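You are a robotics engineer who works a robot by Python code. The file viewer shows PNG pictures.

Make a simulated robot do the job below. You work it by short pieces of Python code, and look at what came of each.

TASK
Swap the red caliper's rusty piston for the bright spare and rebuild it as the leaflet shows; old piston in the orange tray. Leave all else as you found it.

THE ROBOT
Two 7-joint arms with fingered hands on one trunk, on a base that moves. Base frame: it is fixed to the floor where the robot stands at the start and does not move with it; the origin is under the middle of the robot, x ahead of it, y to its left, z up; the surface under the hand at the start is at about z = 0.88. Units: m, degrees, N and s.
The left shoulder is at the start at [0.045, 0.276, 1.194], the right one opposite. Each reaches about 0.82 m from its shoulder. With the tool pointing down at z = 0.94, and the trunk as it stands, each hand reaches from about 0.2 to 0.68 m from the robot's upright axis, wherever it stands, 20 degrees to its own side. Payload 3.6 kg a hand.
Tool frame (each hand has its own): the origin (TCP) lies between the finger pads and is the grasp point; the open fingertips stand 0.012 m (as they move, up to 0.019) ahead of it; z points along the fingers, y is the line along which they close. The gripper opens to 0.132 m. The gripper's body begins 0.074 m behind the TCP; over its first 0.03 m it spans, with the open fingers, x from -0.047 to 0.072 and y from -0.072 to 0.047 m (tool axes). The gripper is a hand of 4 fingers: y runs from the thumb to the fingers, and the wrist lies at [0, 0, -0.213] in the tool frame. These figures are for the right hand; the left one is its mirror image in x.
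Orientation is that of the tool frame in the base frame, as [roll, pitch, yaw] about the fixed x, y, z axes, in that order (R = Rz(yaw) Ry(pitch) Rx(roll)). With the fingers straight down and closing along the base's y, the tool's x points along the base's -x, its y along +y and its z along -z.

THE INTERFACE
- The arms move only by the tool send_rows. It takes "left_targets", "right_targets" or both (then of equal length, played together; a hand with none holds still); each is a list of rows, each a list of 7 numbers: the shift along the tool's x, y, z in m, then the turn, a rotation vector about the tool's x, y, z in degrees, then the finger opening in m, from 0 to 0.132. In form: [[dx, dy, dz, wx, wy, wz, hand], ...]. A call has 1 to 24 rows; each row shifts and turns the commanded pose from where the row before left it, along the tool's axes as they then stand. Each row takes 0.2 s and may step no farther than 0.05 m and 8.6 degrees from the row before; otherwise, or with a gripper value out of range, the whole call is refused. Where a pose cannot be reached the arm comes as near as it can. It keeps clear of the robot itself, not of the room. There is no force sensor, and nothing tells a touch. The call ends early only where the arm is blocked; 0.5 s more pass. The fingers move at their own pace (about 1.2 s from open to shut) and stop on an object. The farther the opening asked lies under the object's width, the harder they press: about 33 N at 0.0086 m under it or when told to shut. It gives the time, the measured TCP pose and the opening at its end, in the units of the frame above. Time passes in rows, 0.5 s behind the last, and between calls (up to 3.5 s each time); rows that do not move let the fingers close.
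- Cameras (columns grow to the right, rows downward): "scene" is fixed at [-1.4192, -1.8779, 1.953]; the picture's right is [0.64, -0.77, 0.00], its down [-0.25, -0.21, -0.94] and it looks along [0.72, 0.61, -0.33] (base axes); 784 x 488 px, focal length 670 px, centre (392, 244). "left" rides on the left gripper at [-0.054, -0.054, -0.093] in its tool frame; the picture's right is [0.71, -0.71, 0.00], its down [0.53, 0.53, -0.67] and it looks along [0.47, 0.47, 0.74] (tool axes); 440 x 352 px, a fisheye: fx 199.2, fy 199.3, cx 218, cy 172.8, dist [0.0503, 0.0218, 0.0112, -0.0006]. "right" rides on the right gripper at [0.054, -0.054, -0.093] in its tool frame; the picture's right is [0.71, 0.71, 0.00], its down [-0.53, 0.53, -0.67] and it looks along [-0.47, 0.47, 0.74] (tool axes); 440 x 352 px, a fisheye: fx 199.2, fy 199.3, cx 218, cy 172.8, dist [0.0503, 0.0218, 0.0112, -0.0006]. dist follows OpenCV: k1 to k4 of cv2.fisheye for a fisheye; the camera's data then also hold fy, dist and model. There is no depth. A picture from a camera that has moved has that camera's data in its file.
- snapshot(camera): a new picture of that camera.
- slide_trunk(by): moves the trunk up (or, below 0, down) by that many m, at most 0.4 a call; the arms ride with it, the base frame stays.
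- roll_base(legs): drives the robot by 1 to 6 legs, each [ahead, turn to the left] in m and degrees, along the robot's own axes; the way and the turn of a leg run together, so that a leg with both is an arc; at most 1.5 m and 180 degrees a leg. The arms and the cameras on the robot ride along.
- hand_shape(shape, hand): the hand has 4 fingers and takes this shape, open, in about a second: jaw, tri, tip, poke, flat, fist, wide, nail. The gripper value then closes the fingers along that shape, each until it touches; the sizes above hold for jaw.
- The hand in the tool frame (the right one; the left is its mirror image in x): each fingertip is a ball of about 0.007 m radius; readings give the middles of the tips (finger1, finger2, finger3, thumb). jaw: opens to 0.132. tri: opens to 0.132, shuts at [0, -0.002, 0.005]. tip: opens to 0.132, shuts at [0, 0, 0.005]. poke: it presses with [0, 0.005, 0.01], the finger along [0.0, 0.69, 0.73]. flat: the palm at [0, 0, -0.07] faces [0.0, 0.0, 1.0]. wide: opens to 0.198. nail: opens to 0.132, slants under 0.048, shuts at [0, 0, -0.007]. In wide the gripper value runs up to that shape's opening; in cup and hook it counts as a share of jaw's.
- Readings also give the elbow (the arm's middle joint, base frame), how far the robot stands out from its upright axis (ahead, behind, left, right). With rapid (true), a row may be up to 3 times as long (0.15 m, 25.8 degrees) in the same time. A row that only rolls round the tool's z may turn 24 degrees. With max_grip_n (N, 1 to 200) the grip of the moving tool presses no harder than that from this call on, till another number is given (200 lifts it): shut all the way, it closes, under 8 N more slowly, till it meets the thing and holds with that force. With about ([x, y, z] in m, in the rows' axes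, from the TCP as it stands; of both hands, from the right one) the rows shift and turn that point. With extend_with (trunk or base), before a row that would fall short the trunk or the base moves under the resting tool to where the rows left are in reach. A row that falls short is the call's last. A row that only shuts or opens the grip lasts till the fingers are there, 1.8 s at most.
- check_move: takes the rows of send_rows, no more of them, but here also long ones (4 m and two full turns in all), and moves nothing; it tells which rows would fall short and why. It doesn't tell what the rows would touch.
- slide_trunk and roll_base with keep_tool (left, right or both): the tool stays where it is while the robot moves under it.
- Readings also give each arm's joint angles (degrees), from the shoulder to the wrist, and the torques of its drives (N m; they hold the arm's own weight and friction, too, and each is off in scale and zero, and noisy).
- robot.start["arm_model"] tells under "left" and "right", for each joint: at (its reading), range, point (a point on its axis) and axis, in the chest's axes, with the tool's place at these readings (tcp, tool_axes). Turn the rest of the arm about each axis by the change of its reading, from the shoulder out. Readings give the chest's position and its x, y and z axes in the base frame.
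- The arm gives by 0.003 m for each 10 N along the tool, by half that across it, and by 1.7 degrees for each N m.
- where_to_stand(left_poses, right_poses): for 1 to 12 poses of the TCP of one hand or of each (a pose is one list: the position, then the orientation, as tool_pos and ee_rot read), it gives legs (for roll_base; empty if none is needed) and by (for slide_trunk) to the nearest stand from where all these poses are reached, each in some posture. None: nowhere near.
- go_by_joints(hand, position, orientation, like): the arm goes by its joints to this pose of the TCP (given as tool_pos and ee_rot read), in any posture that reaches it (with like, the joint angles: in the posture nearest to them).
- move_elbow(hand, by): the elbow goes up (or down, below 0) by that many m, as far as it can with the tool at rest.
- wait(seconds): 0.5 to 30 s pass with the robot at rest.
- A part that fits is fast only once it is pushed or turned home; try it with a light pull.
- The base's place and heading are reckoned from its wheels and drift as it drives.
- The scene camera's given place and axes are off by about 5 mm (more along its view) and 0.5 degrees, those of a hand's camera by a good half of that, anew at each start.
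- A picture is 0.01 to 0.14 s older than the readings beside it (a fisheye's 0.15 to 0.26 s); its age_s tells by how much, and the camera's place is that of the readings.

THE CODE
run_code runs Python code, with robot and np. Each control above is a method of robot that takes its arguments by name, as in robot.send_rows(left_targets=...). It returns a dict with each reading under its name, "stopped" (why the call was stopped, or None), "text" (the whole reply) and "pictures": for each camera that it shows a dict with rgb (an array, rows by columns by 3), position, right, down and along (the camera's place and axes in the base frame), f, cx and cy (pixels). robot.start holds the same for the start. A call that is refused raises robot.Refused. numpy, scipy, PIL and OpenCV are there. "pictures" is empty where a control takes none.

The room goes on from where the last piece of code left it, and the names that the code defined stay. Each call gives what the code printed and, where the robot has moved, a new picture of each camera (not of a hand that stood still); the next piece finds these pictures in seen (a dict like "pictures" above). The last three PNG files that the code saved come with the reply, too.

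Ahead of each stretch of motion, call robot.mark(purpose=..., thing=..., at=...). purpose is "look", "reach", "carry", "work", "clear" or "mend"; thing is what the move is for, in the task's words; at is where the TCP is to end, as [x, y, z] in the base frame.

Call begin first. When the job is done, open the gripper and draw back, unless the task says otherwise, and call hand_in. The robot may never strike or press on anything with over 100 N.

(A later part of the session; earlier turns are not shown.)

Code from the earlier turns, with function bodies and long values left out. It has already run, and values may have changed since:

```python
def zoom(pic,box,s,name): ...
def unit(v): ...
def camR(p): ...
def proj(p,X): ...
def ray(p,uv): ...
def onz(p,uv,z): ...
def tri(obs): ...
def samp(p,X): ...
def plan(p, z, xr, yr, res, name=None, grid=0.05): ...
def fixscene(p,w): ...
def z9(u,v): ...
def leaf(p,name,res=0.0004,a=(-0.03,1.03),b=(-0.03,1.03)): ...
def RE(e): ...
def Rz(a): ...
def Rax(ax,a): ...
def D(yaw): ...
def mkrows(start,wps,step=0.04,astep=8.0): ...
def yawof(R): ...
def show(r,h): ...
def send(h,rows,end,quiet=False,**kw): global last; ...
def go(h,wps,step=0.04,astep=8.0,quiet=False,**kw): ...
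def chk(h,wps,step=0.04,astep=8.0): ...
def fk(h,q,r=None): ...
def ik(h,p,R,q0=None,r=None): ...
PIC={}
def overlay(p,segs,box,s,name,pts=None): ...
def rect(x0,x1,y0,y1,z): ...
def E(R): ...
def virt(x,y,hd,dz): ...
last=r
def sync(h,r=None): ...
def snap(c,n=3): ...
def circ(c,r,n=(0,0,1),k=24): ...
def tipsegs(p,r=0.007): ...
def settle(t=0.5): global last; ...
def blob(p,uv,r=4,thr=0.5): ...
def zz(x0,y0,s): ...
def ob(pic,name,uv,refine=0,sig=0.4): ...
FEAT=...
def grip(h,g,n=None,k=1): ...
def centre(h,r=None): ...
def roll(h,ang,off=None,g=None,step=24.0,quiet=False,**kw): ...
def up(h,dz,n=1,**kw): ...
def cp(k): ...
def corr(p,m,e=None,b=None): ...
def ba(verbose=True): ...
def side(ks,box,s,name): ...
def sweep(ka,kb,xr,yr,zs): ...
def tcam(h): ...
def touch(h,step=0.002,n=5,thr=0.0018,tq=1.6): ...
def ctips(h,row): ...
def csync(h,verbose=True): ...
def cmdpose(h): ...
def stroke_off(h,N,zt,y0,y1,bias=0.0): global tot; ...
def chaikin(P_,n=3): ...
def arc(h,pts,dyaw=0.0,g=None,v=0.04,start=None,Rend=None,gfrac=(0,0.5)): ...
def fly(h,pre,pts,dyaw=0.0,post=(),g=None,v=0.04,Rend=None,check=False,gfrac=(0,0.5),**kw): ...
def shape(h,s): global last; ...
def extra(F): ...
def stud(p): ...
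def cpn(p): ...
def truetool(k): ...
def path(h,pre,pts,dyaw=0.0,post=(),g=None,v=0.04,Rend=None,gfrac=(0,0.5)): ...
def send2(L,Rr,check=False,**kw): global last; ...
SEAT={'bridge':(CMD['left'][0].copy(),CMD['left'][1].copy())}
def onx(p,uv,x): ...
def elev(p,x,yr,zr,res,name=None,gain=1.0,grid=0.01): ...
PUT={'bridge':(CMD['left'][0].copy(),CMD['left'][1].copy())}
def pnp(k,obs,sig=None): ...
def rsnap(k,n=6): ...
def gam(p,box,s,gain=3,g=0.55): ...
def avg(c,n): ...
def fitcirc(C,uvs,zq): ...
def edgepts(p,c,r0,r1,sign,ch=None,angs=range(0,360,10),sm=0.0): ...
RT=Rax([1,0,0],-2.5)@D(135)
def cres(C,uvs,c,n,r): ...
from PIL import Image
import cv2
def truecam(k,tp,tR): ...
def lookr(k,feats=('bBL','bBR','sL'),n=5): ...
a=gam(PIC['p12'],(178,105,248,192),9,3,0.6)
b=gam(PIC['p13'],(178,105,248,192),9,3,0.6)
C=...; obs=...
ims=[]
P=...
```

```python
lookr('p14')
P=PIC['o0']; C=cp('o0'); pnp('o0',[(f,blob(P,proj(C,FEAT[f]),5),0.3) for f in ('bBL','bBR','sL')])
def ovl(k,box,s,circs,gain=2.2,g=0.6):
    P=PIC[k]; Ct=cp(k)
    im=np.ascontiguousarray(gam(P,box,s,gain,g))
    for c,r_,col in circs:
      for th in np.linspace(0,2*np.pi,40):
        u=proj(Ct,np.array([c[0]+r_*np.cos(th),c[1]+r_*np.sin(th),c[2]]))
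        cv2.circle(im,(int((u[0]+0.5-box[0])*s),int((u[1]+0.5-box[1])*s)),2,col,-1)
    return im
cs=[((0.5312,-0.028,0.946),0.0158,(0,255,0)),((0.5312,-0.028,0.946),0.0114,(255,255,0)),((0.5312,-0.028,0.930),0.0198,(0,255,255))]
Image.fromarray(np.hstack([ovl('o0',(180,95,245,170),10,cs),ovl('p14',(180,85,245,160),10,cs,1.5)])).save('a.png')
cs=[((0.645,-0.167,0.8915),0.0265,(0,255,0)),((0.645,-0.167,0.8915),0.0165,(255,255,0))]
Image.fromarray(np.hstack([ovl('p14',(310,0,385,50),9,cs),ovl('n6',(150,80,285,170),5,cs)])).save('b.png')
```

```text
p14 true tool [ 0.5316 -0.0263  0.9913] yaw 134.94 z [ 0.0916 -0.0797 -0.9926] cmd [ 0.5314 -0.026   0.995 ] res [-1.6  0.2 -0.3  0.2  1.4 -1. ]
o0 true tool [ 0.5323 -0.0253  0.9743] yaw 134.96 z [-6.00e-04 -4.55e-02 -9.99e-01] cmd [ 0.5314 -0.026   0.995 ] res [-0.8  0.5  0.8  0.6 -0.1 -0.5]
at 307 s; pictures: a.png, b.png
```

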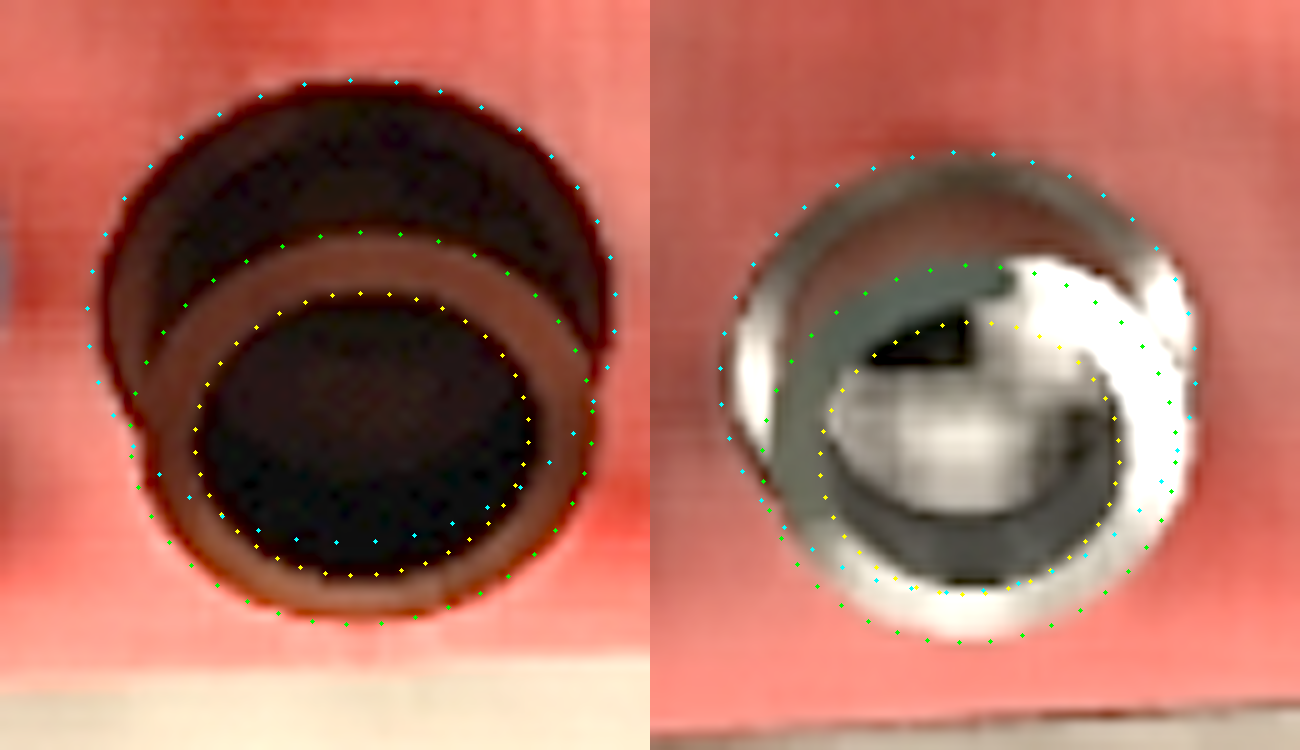

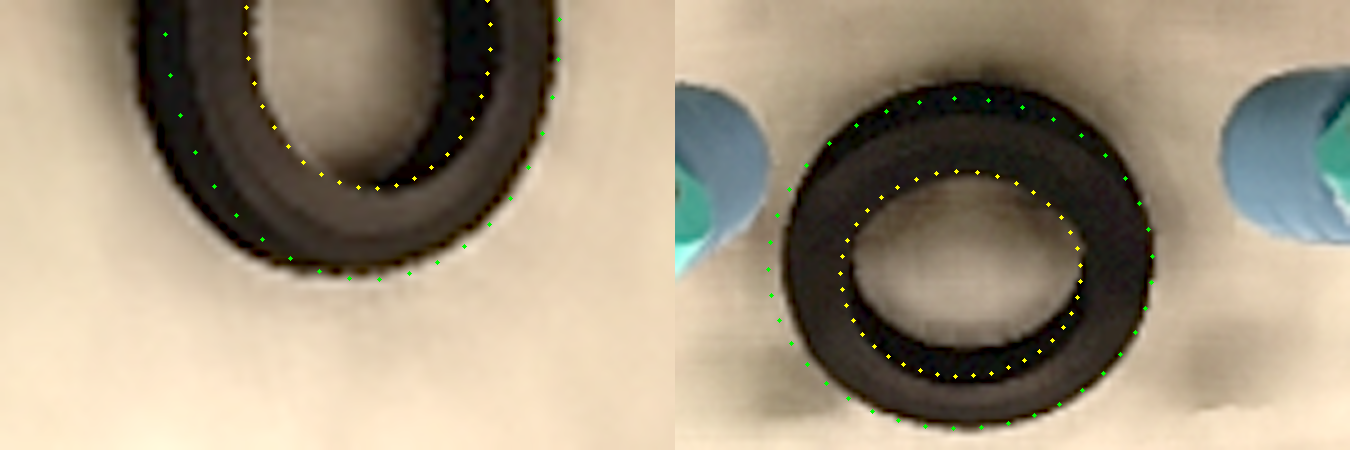

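```python
robot.mark(purpose="reach", thing="black ring", at=[0.6445,-0.1675,0.893])
fly('right',[(np.array([0.533,-0.025,1.02]),None,0.064,1)],[(0.545,-0.025,1.05),(0.62,-0.06,1.04),(0.6445,-0.1675,0.98),(0.6445,-0.1675,0.915)],0,post=[(None,None,None,1)],g=0.068,Rend=RT)
P=snap('right',4); PIC['q0']=P
cs=[((0.6445,-0.168,0.8915),0.0265,(0,255,0)),((0.6445,-0.168,0.8915),0.0165,(255,255,0)),((0.6445,-0.168,0.8815),0.0265,(0,255,255))]
Image.fromarray(ovl('q0',(150,90,285,200),8,cs)).save('a.png')
```

```text
right t 309.9 stop None pos [0.6444, -0.1671, 0.915] err mm [-0.1  0.4  0. ] rot [178.4, -2.0, -45.0] yaw 134.9 gap 0.0678 
   q [70.8, 61.4, -72.7, 110.3, -96.0, 84.6, 28.8] tq [13.28, 3.3, 4.31, 0.23, 0.03, 0.08, -0.12] 
   tips [[0.0404, -0.0004, 0.0053], [-0.0002, 0.0414, 0.0052], [-0.0395, 0.0001, 0.0049], [-0.0002, -0.04, 0.0053]]
at 310 s; pictures: scene, right, a.png
```

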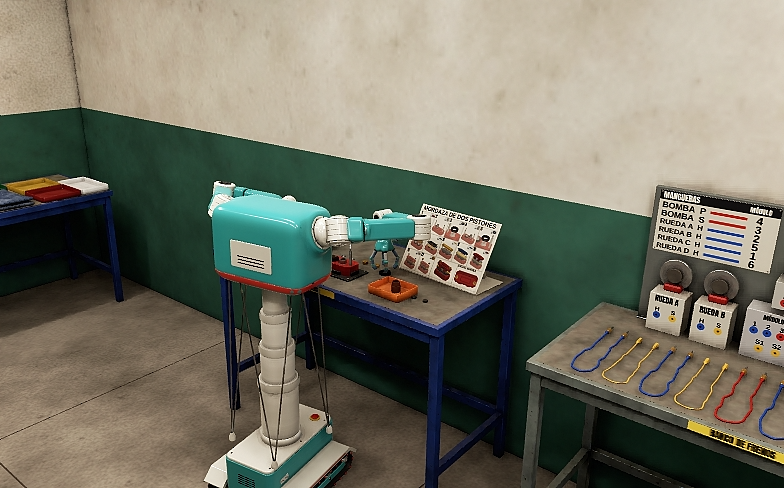

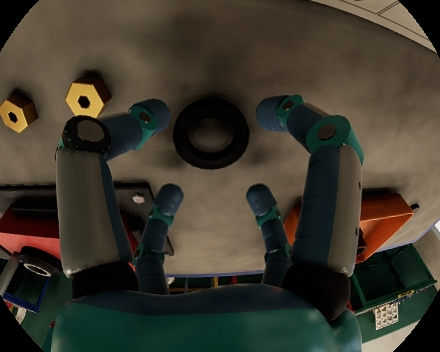

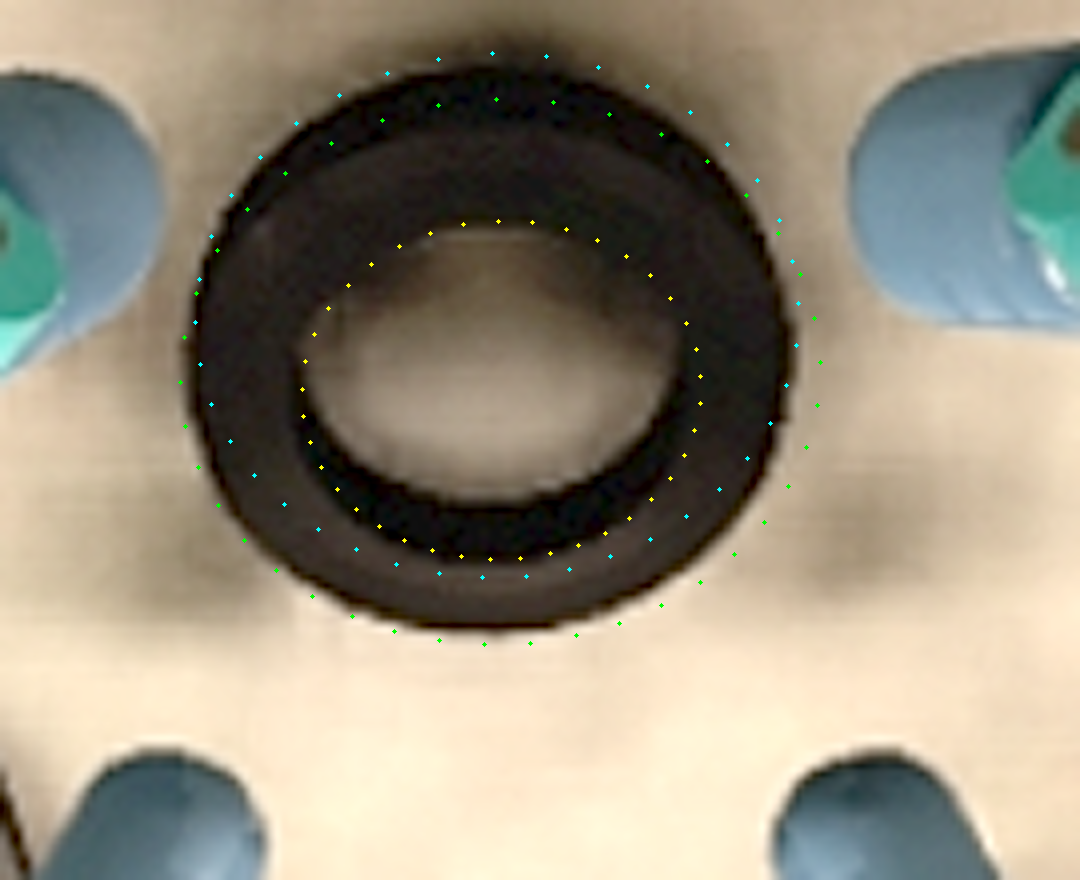

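```python
go('right',[(np.array([0.6445,-0.1668,0.902]),None,0.066,1),(np.array([0.6445,-0.1668,0.894]),None,0.064,1)])
grip('right',0.0,20)
robot.mark(purpose="carry", thing="black ring", at=[0.5317,-0.0268,0.9425])
go('right',[(np.array([0.6445,-0.1668,0.900]),None,None,1),(np.array([0.6445,-0.1668,0.915]),None,None,1)])
P=snap('right',4); PIC['q1']=P
Image.fromarray(gam(P,(150,100,285,220),8,2.5,0.6)).save('a.png')
```

```text
right t 310.7 stop None pos [0.6443, -0.1681, 0.8952] err mm [-0.2 -1.3  1.2] rot [178.4, -2.0, -44.9] yaw 135.0 gap 0.0595 
   q [68.9, 60.1, -73.8, 109.2, -98.4, 82.8, 28.8] tq [12.43, 3.92, 3.87, 1.26, -0.05, -0.01, -0.07] 
   tips [[0.035, 0.0005, 0.0048], [0.0, 0.0353, 0.0051], [-0.0348, 0.0002, 0.0044], [0.0001, -0.0367, 0.0046]]
right t 311.8 stop None pos [0.6443, -0.1684, 0.8953] err mm [-0.2 -1.6  1.3] rot [178.4, -2.0, -45.0] yaw 134.9 gap 0.0469 
   q [68.9, 60.1, -73.8, 109.3, -98.4, 82.8, 28.8] tq [12.8, 3.61, 4.27, 0.91, -0.09, 0.01, -0.03] 
   tips [[0.0295, 0.0003, 0.0049], [-0.0002, 0.0303, 0.0037], [-0.029, -0.0007, 0.0055], [0.0002, -0.0285, 0.005]]
right t 312.6 stop None pos [0.6449, -0.1686, 0.9165] err mm [ 0.4 -1.8  1.5] rot [178.4, -2.0, -45.0] yaw 134.9 gap 0.0469 
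   q [70.7, 61.3, -72.4, 110.2, -96.0, 84.8, 28.7] tq [13.52, 2.91, 4.27, 0.96, 0.06, 0.13, -0.01] 
   tips [[0.0295, 0.0003, 0.0049], [-0.0002, 0.0303, 0.0037], [-0.029, -0.0007, 0.0055], [0.0001, -0.0283, 0.0053]]
at 313 s; pictures: scene, right, a.png
```

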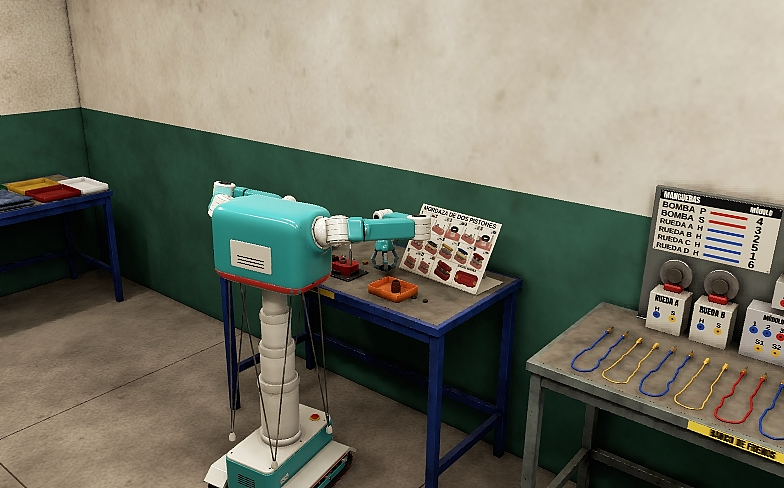

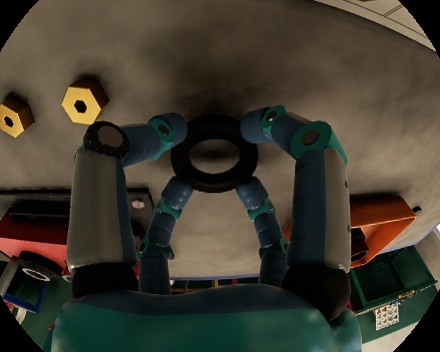

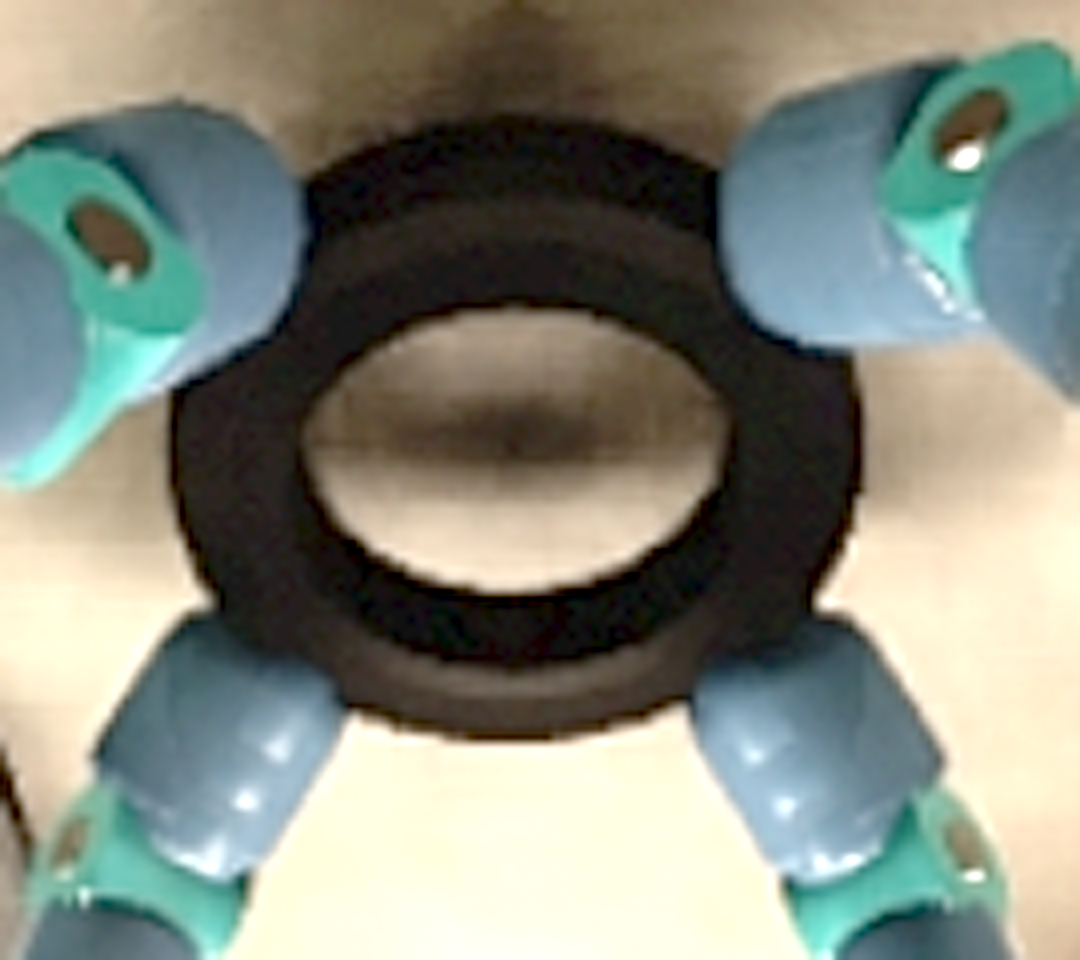

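```python
RT2=Rax([1,0,0],-3.2)@D(135)
fly('right',[],[(0.6445,-0.1668,0.98),(0.62,-0.06,1.05),(0.545,-0.026,1.06),(0.5318,-0.0265,1.03)],0,post=[(np.array([0.5318,-0.0265,1.0]),None,None,1),(np.array([0.5318,-0.0265,0.975]),None,None,1),(np.array([0.5318,-0.0265,0.964]),None,None,1),(None,None,None,1)],Rend=RT2)
lookr('q2')
cs=[((0.5315,-0.0283,0.946),0.0158,(0,255,0)),((0.5315,-0.0283,0.946),0.0114,(255,255,0))]
Image.fromarray(ovl('q2',(160,105,270,205),10,cs,2.5)).save('a.png')
```

```text
right t 315.8 stop None pos [0.5301, -0.0275, 0.9637] err mm [-1.7 -1.  -0.3] rot [177.8, -2.1, -44.9] yaw 135.0 gap 0.0468 
   q [84.4, 40.3, -74.0, 119.1, -89.9, 90.4, 60.6] tq [12.75, 2.61, 4.55, 0.71, 0.0, -0.04, -0.1] 
   tips [[0.0295, 0.0003, 0.0049], [-0.0002, 0.0303, 0.0037], [-0.029, -0.0007, 0.0055], [0.0001, -0.0283, 0.0053]]
q2 true tool [ 0.5314 -0.0276  0.9635] yaw 134.97 z [-2.000e-04 -5.290e-02 -9.986e-01] cmd [ 0.5318 -0.0265  0.964 ] res [-0.9  0.3  0.6  0.2  0.3 -0.6]
at 316 s; pictures: scene, right, a.png
```

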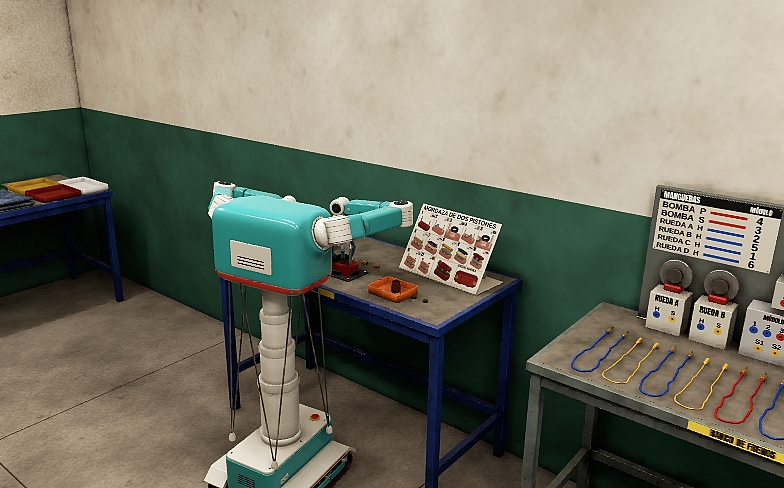

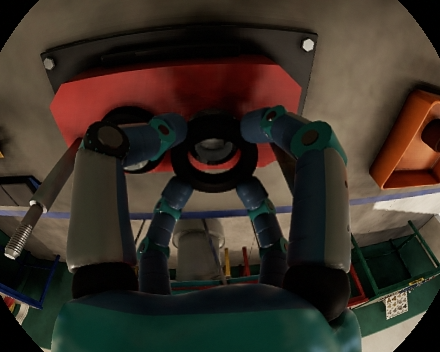

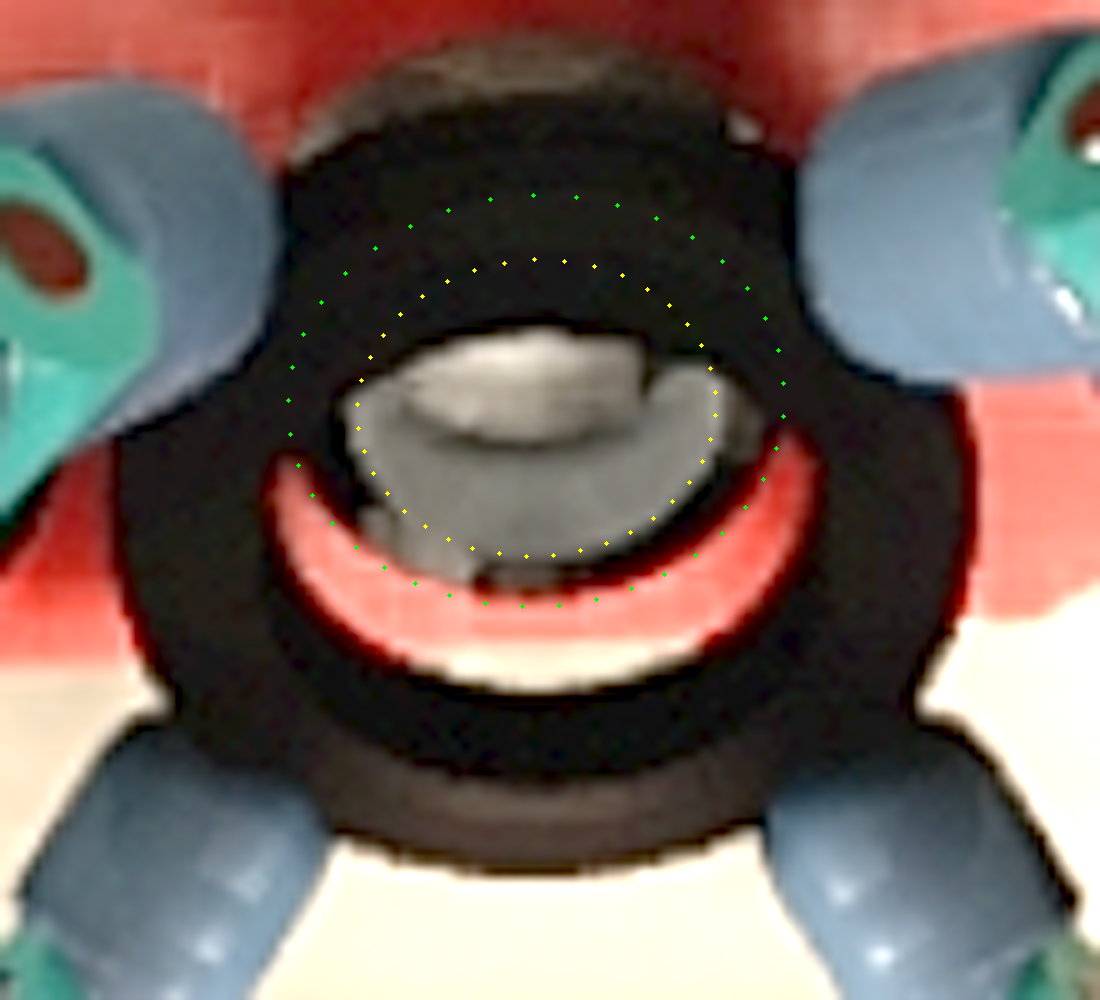

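```python
C=cp('q2'); P=PIC['q1']
c0=(214.0,156.0)
top=edgepts(P,c0,14,30,-1,angs=range(205,340,10))
bot=edgepts(P,c0,14,30,-1,angs=range(25,160,10))
side_=edgepts(P,c0,38,48,1,angs=[170,180,190,350,0,10,80,90,100])
from scipy.optimize import least_squares
def f(v):
    x,y,zb,r=v; n=np.array([0,-0.012,1.0]); n/=np.linalg.norm(n)
    cb=np.array([x,y,zb]); ct=cb+0.010*n
    return np.r_[cres(C,top,ct,n,r),cres(C,bot,cb,n,r)]*1000
for zb in (0.950,0.952,0.954):
    s=least_squares(lambda v:f([v[0],v[1],zb,v[2]]),[0.531,-0.028,0.0165]); print(zb,s.x.round(4),np.abs(s.fun).max().round(2))
ov=np.ascontiguousarray(gam(PIC['q2'],(160,105,270,205),10,2.5,0.6))
for u in top+bot: cv2.circle(ov,(int((u[0]+0.5-160)*10),int((u[1]+0.5-105)*10)),3,(0,255,0),-1)
Image.fromarray(ov).save('a.png')
```

```text
0.95 [ 0.529  -0.0285  0.017 ] 0.61
0.952 [ 0.5305 -0.0284  0.0167] 0.61
0.954 [ 0.532  -0.0283  0.0164] 0.6
at 316 s; pictures: a.png
```

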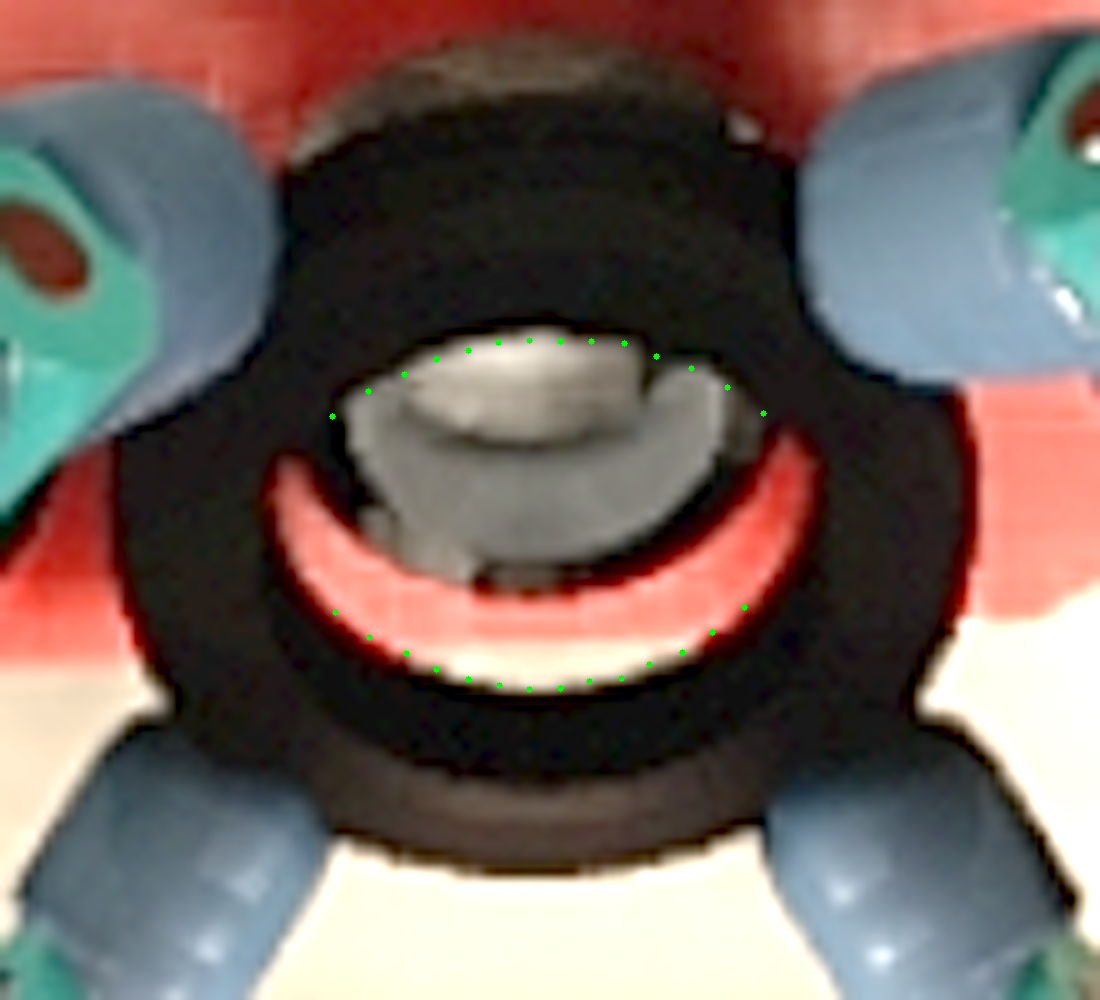

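```python
go('right',[(np.array([0.5322,-0.0263,0.9585]),None,None,1),(None,None,None,1)])
lookr('q3')
Image.fromarray(ovl('q3',(160,105,270,205),10,cs,2.5)).save('a.png')
```

```text
right t 316.3 stop None pos [0.532, -0.0266, 0.9586] err mm [-0.2 -0.3  0.1] rot [177.8, -2.1, -44.9] yaw 135.0 gap 0.0468 
   q [83.9, 40.0, -74.5, 118.8, -90.6, 90.1, 60.6] tq [13.06, 2.18, 4.45, 0.08, -0.05, -0.01, -0.03] 
   tips [[0.0295, 0.0003, 0.0049], [-0.0002, 0.0303, 0.0037], [-0.029, -0.0007, 0.0055], [0.0001, -0.0283, 0.0053]]
code20:10: RuntimeWarning: invalid value encountered in scalar divide
  u,v=(m*U).sum()/m.sum(),(m*V).sum()/m.sum()
Traceback (most recent call last):
  File "code136", line 2, in <module>
    lookr('q3')
    ~~~~~^^^^^^
  File "code121", line 5, in lookr
    obs=[(f,blob(P,proj(C,FEAT[f]),5),0.3) for f in feats]
            ~~~~^^^^^^^^^^^^^^^^^^^^^
  File "code20", line 7, in blob
    u0,v0=int(round(u)),int(round(v)); w=g[max(v0-r,0):v0+r+1,max(u0-r,0):u0+r+1]
              ~~~~~^^^
ValueError: cannot convert float NaN to integer
at 316 s; pictures: scene, right
```

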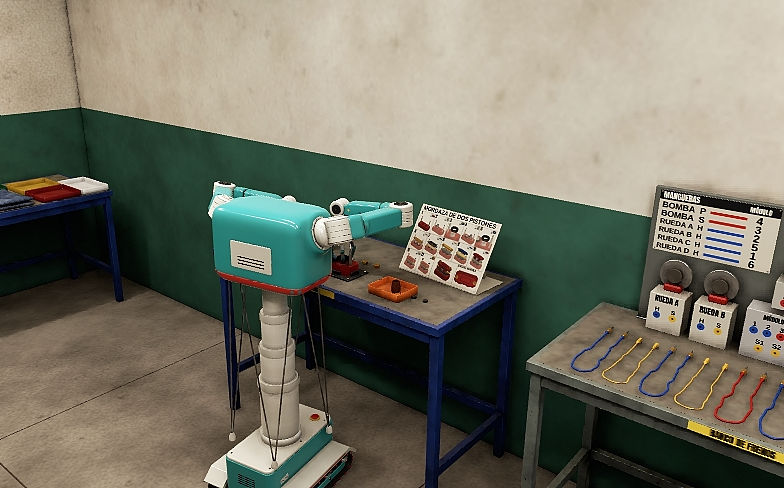

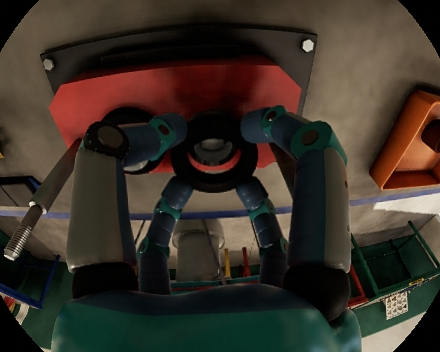

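```python
lookr('q3',('bBL','bBR'))
Image.fromarray(ovl('q3',(160,105,270,205),10,cs,2.5)).save('a.png')
```

```text
q3 true tool [ 0.5317 -0.0277  0.9624] yaw 134.92 z [ 0.0011 -0.0512 -0.9987] cmd [ 0.5322 -0.0263  0.9585] res [-1.1  0.2  1.4  0.5]
at 316 s; pictures: a.png
```

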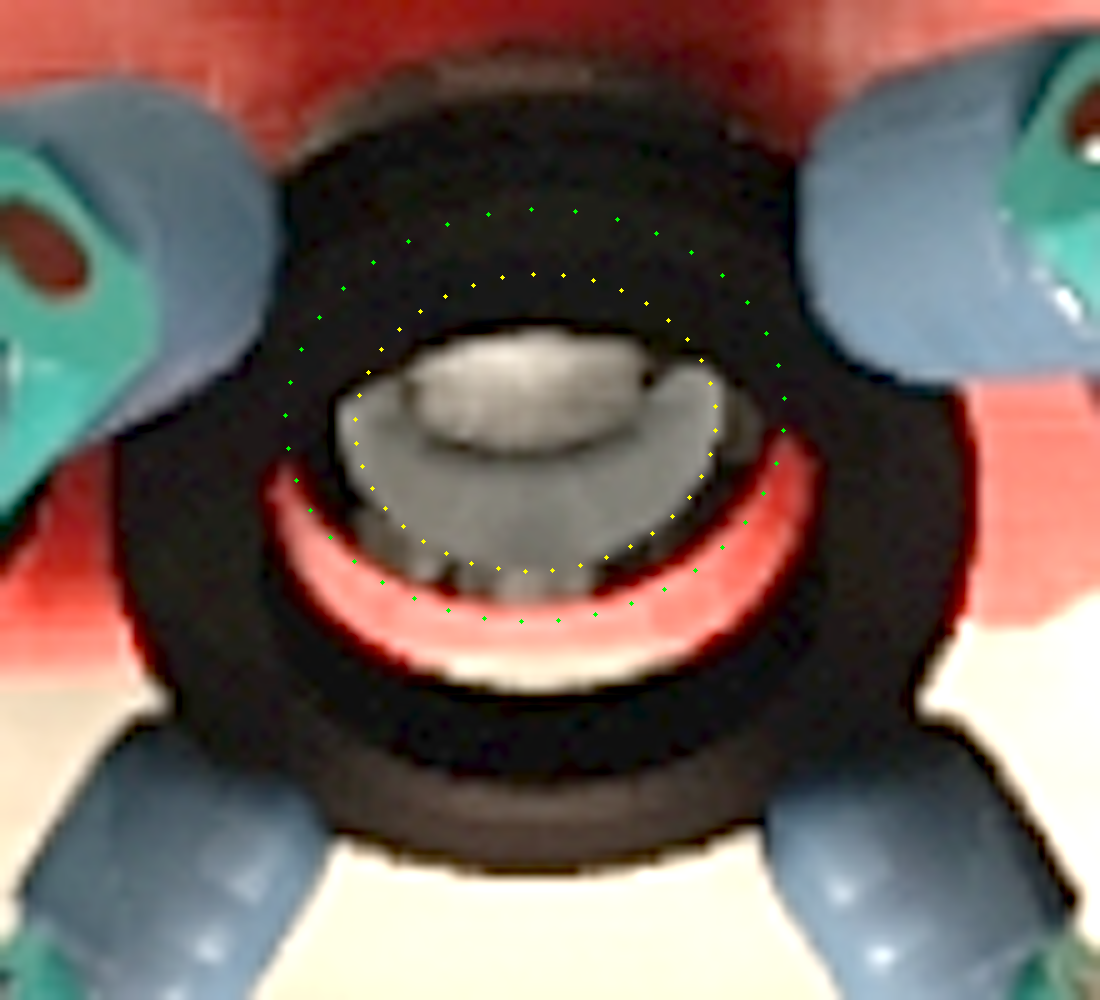

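```python
settle(0.5); print(last['right_tool_pos'], last['right_joint torques'])
lookr('q3',('bBL','bBR'))
print(PIC['q3']['age_s'])
Image.fromarray(ovl('q3',(160,105,270,205),10,cs,2.5)).save('a.png')
```

```text
[0.532, -0.0265, 0.9588] [13.94, 2.43, 4.3, 0.63, 0.05, 0.03, -0.03]
q3 true tool [ 0.5316 -0.0273  0.9589] yaw 134.94 z [ 6.000e-04 -5.190e-02 -9.986e-01] cmd [ 0.5322 -0.0263  0.9585] res [ 0.2 -0.2  0.1  0.2]
0.217
at 317 s; pictures: scene, a.png
```

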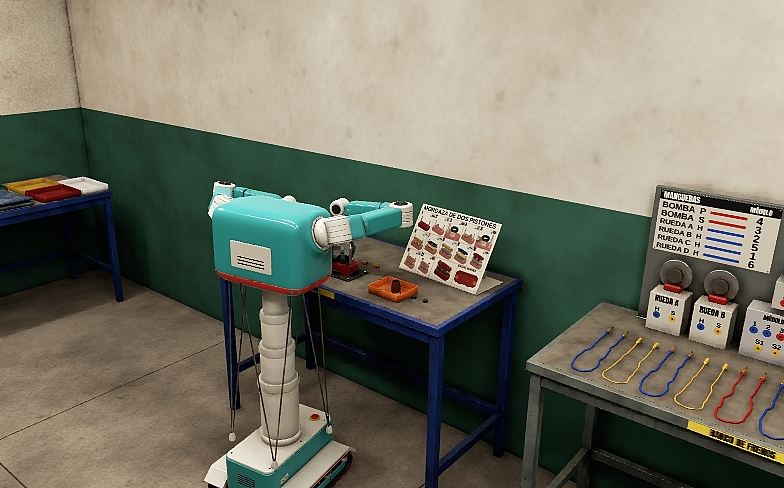

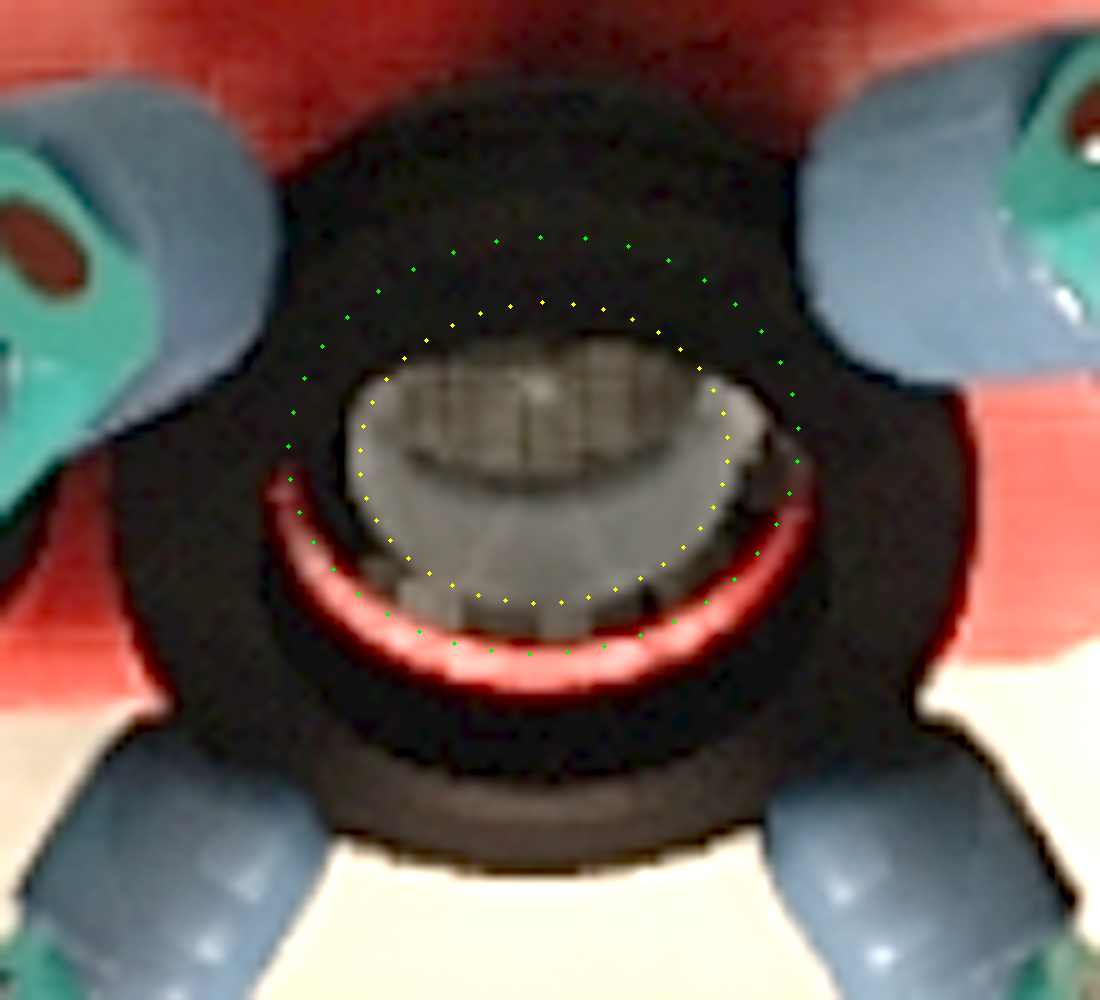

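```python
go('right',[(np.array([0.5330,-0.0263,0.9555]),None,None,1)])
def lookr(k,feats=('bBL','bBR','sL'),n=5,w=0.5):
    if w: settle(w)
    P=snap('right',n); PIC[k]=P; C=cp(k)
    obs=[(f,blob(P,proj(C,FEAT[f]),5),0.3) for f in feats]
    return pnp(k,obs)
lookr('q4',('bBL','bBR'))
Image.fromarray(ovl('q4',(160,105,270,205),10,cs,2.5)).save('a.png')
```

```text
right t 317.5 stop None pos [0.5328, -0.0268, 0.9554] err mm [-0.2 -0.5 -0.1] rot [177.8, -2.1, -44.9] yaw 135.0 gap 0.0468 
   q [83.6, 40.0, -74.7, 118.6, -91.0, 89.9, 60.3] tq [12.6, 2.17, 3.92, 0.93, -0.11, -0.02, -0.04] 
   tips [[0.0295, 0.0003, 0.0049], [-0.0002, 0.0303, 0.0037], [-0.029, -0.0007, 0.0055], [0.0001, -0.0283, 0.0053]]
q4 true tool [ 0.5328 -0.0276  0.9553] yaw 134.93 z [-2.000e-04 -5.180e-02 -9.987e-01] cmd [ 0.533  -0.0263  0.9555] res [-0.5 -0.6  0.2  0.6]
at 318 s; pictures: scene, right, a.png
```

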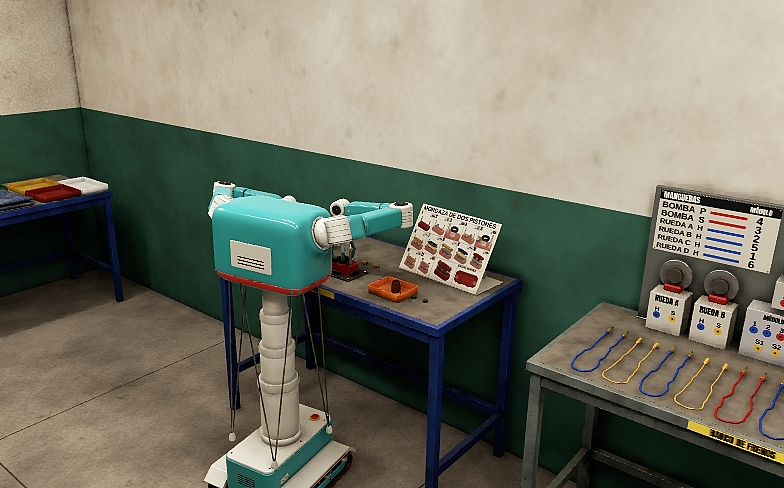

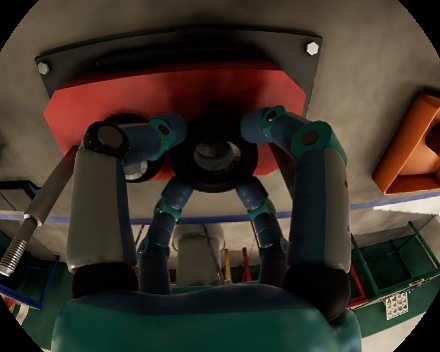

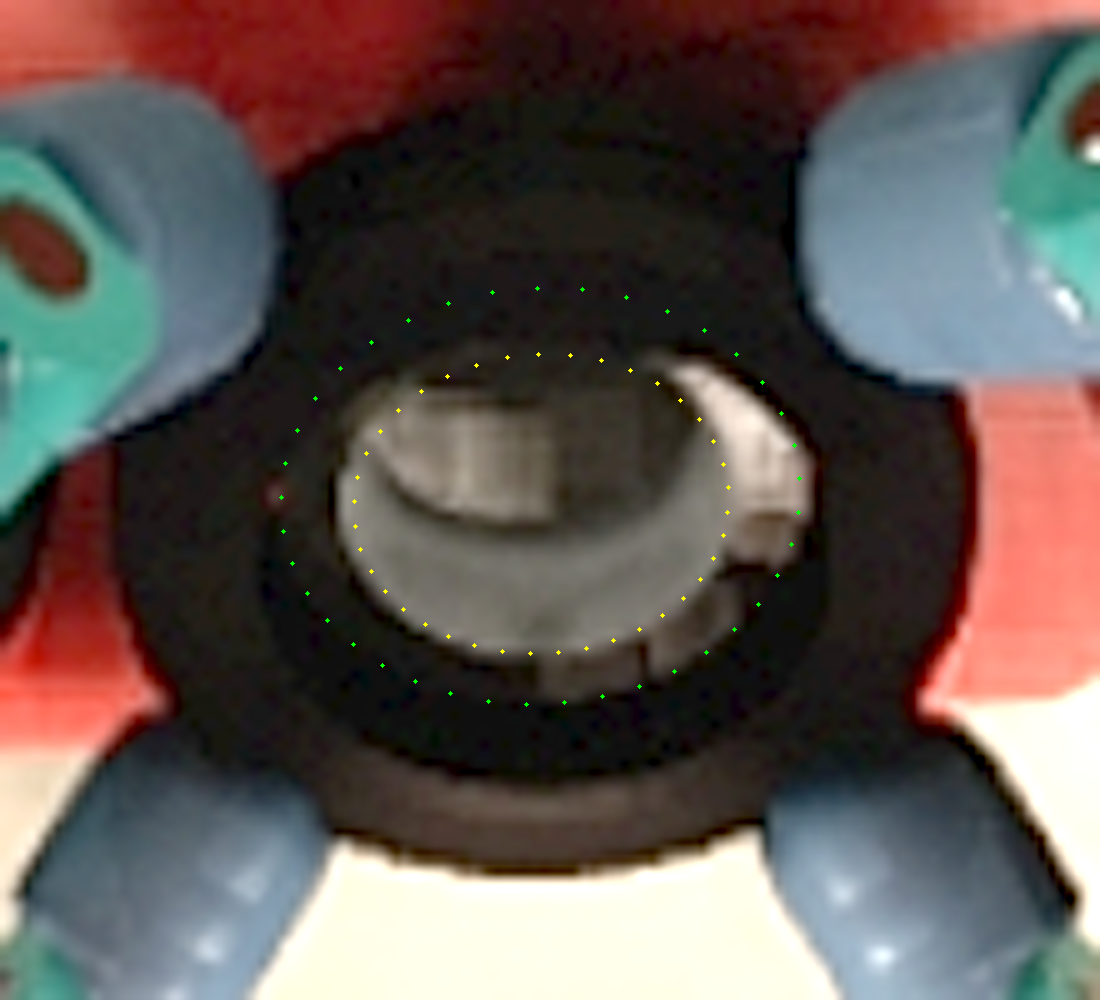

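```python
go('right',[(np.array([0.5324,-0.0263,0.9515]),None,None,1)])
lag=last['right_tool_pos'][2]-0.9515
if lag<0.0016:
    robot.mark(purpose="work", thing="black ring", at=[0.5322,-0.0263,0.9425])
    go('right',[(np.array([0.5322,-0.0263,0.947]),None,None,1),(np.array([0.5322,-0.0263,0.9435]),None,None,1)])
lookr('q5',('bBL','bBR'))
Image.fromarray(ovl('q5',(160,105,270,205),10,cs,2.5)).save('a.png')
```

```text
right t 318.7 stop None pos [0.5316, -0.0274, 0.9505] err mm [-0.8 -1.1 -1. ] rot [177.8, -2.1, -44.9] yaw 135.0 gap 0.0469 
   q [83.3, 39.8, -75.1, 118.6, -91.6, 89.7, 60.4] tq [12.66, 2.55, 4.17, 0.54, 0.03, 0.03, -0.03] 
   tips [[0.0295, 0.0003, 0.0049], [-0.0002, 0.0303, 0.0037], [-0.029, -0.0007, 0.0055], [0.0001, -0.0283, 0.0053]]
right t 319.6 stop None pos [0.5323, -0.028, 0.9424] err mm [ 0.1 -1.7 -1.1] rot [177.8, -2.1, -45.0] yaw 134.9 gap 0.0469 
   q [82.5, 39.4, -75.8, 118.5, -92.7, 89.2, 60.6] tq [12.93, 1.74, 3.96, 1.1, 0.18, -0.23, -0.01] 
   tips [[0.0295, 0.0003, 0.0049], [-0.0002, 0.0303, 0.0037], [-0.029, -0.0007, 0.0055], [0.0001, -0.0283, 0.0053]]
q5 true tool [ 0.5314 -0.0265  0.9439] yaw 134.75 z [ 1.000e-04 -5.420e-02 -9.985e-01] cmd [ 0.5322 -0.0263  0.9435] res [-0.3 -1.1 -0.1  0.7]
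at 320 s; pictures: scene, right, a.png
```

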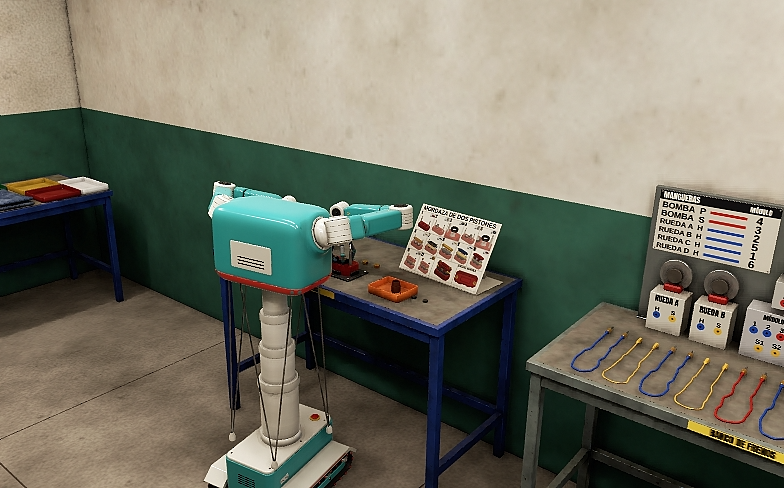

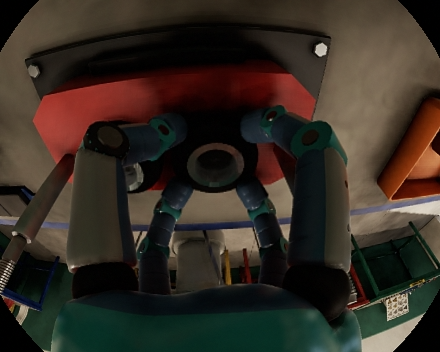

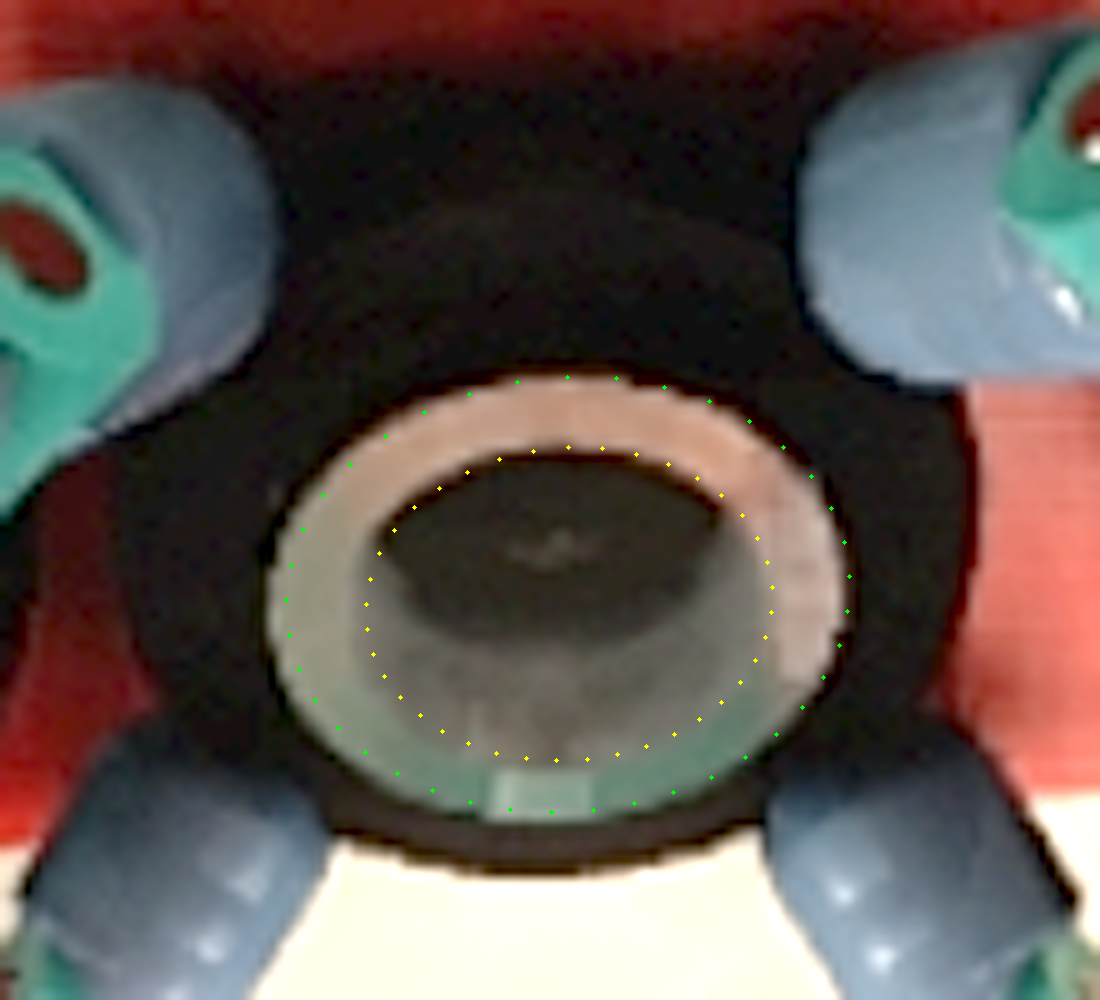

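```python
go('right',[(np.array([0.5320,-0.0263,0.9395]),None,None,1)])
lookr('q6',('bBL','bBR'))
for k in ('n1','n2','n3'): print(k,PIC[k]['tp'],PIC[k]['tips'].round(4).tolist())
Image.fromarray(np.hstack([gam(PIC[k],(160,105,270,205),6,2.5,0.6) for k in ('n2','q6')])).save('a.png')
```

```text
right t 320.8 stop None pos [0.5329, -0.0275, 0.9411] err mm [ 0.9 -1.2  1.6] rot [178.0, -2.1, -44.9] yaw 135.0 gap 0.0471 
   q [82.3, 39.4, -76.0, 118.6, -93.3, 89.0, 60.6] tq [10.82, 0.62, 3.03, 1.0, 0.08, -0.72, -0.02] 
   tips [[0.0295, 0.0003, 0.0049], [-0.0002, 0.0303, 0.0037], [-0.0293, 0.0004, 0.0043], [0.0001, -0.0283, 0.0053]]
q6 true tool [ 0.5322 -0.0269  0.9412] yaw 134.93 z [ 0.0041 -0.0497 -0.9988] cmd [ 0.532  -0.0263  0.9395] res [ 0.  -0.2  0.1  0.2]
n1 [ 0.5325 -0.0248  0.943 ] [[0.0409, 0.0003, 0.0056], [0.0, 0.0406, 0.0051], [-0.0415, 0.0006, 0.0048], [-0.0005, -0.0413, 0.0052]]
n2 [ 0.5329 -0.0253  0.9428] [[0.0298, 0.0004, 0.0049], [0.0, 0.0312, 0.0045], [-0.0288, -0.0004, 0.0048], [-0.0002, -0.0282, 0.0051]]
n3 [ 0.5313 -0.0264  0.9465] [[0.0298, 0.0004, 0.0049], [0.0, 0.0312, 0.0045], [-0.0288, -0.0004, 0.0048], [-0.0003, -0.0268, 0.0049]]
at 321 s; pictures: scene, a.png
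```

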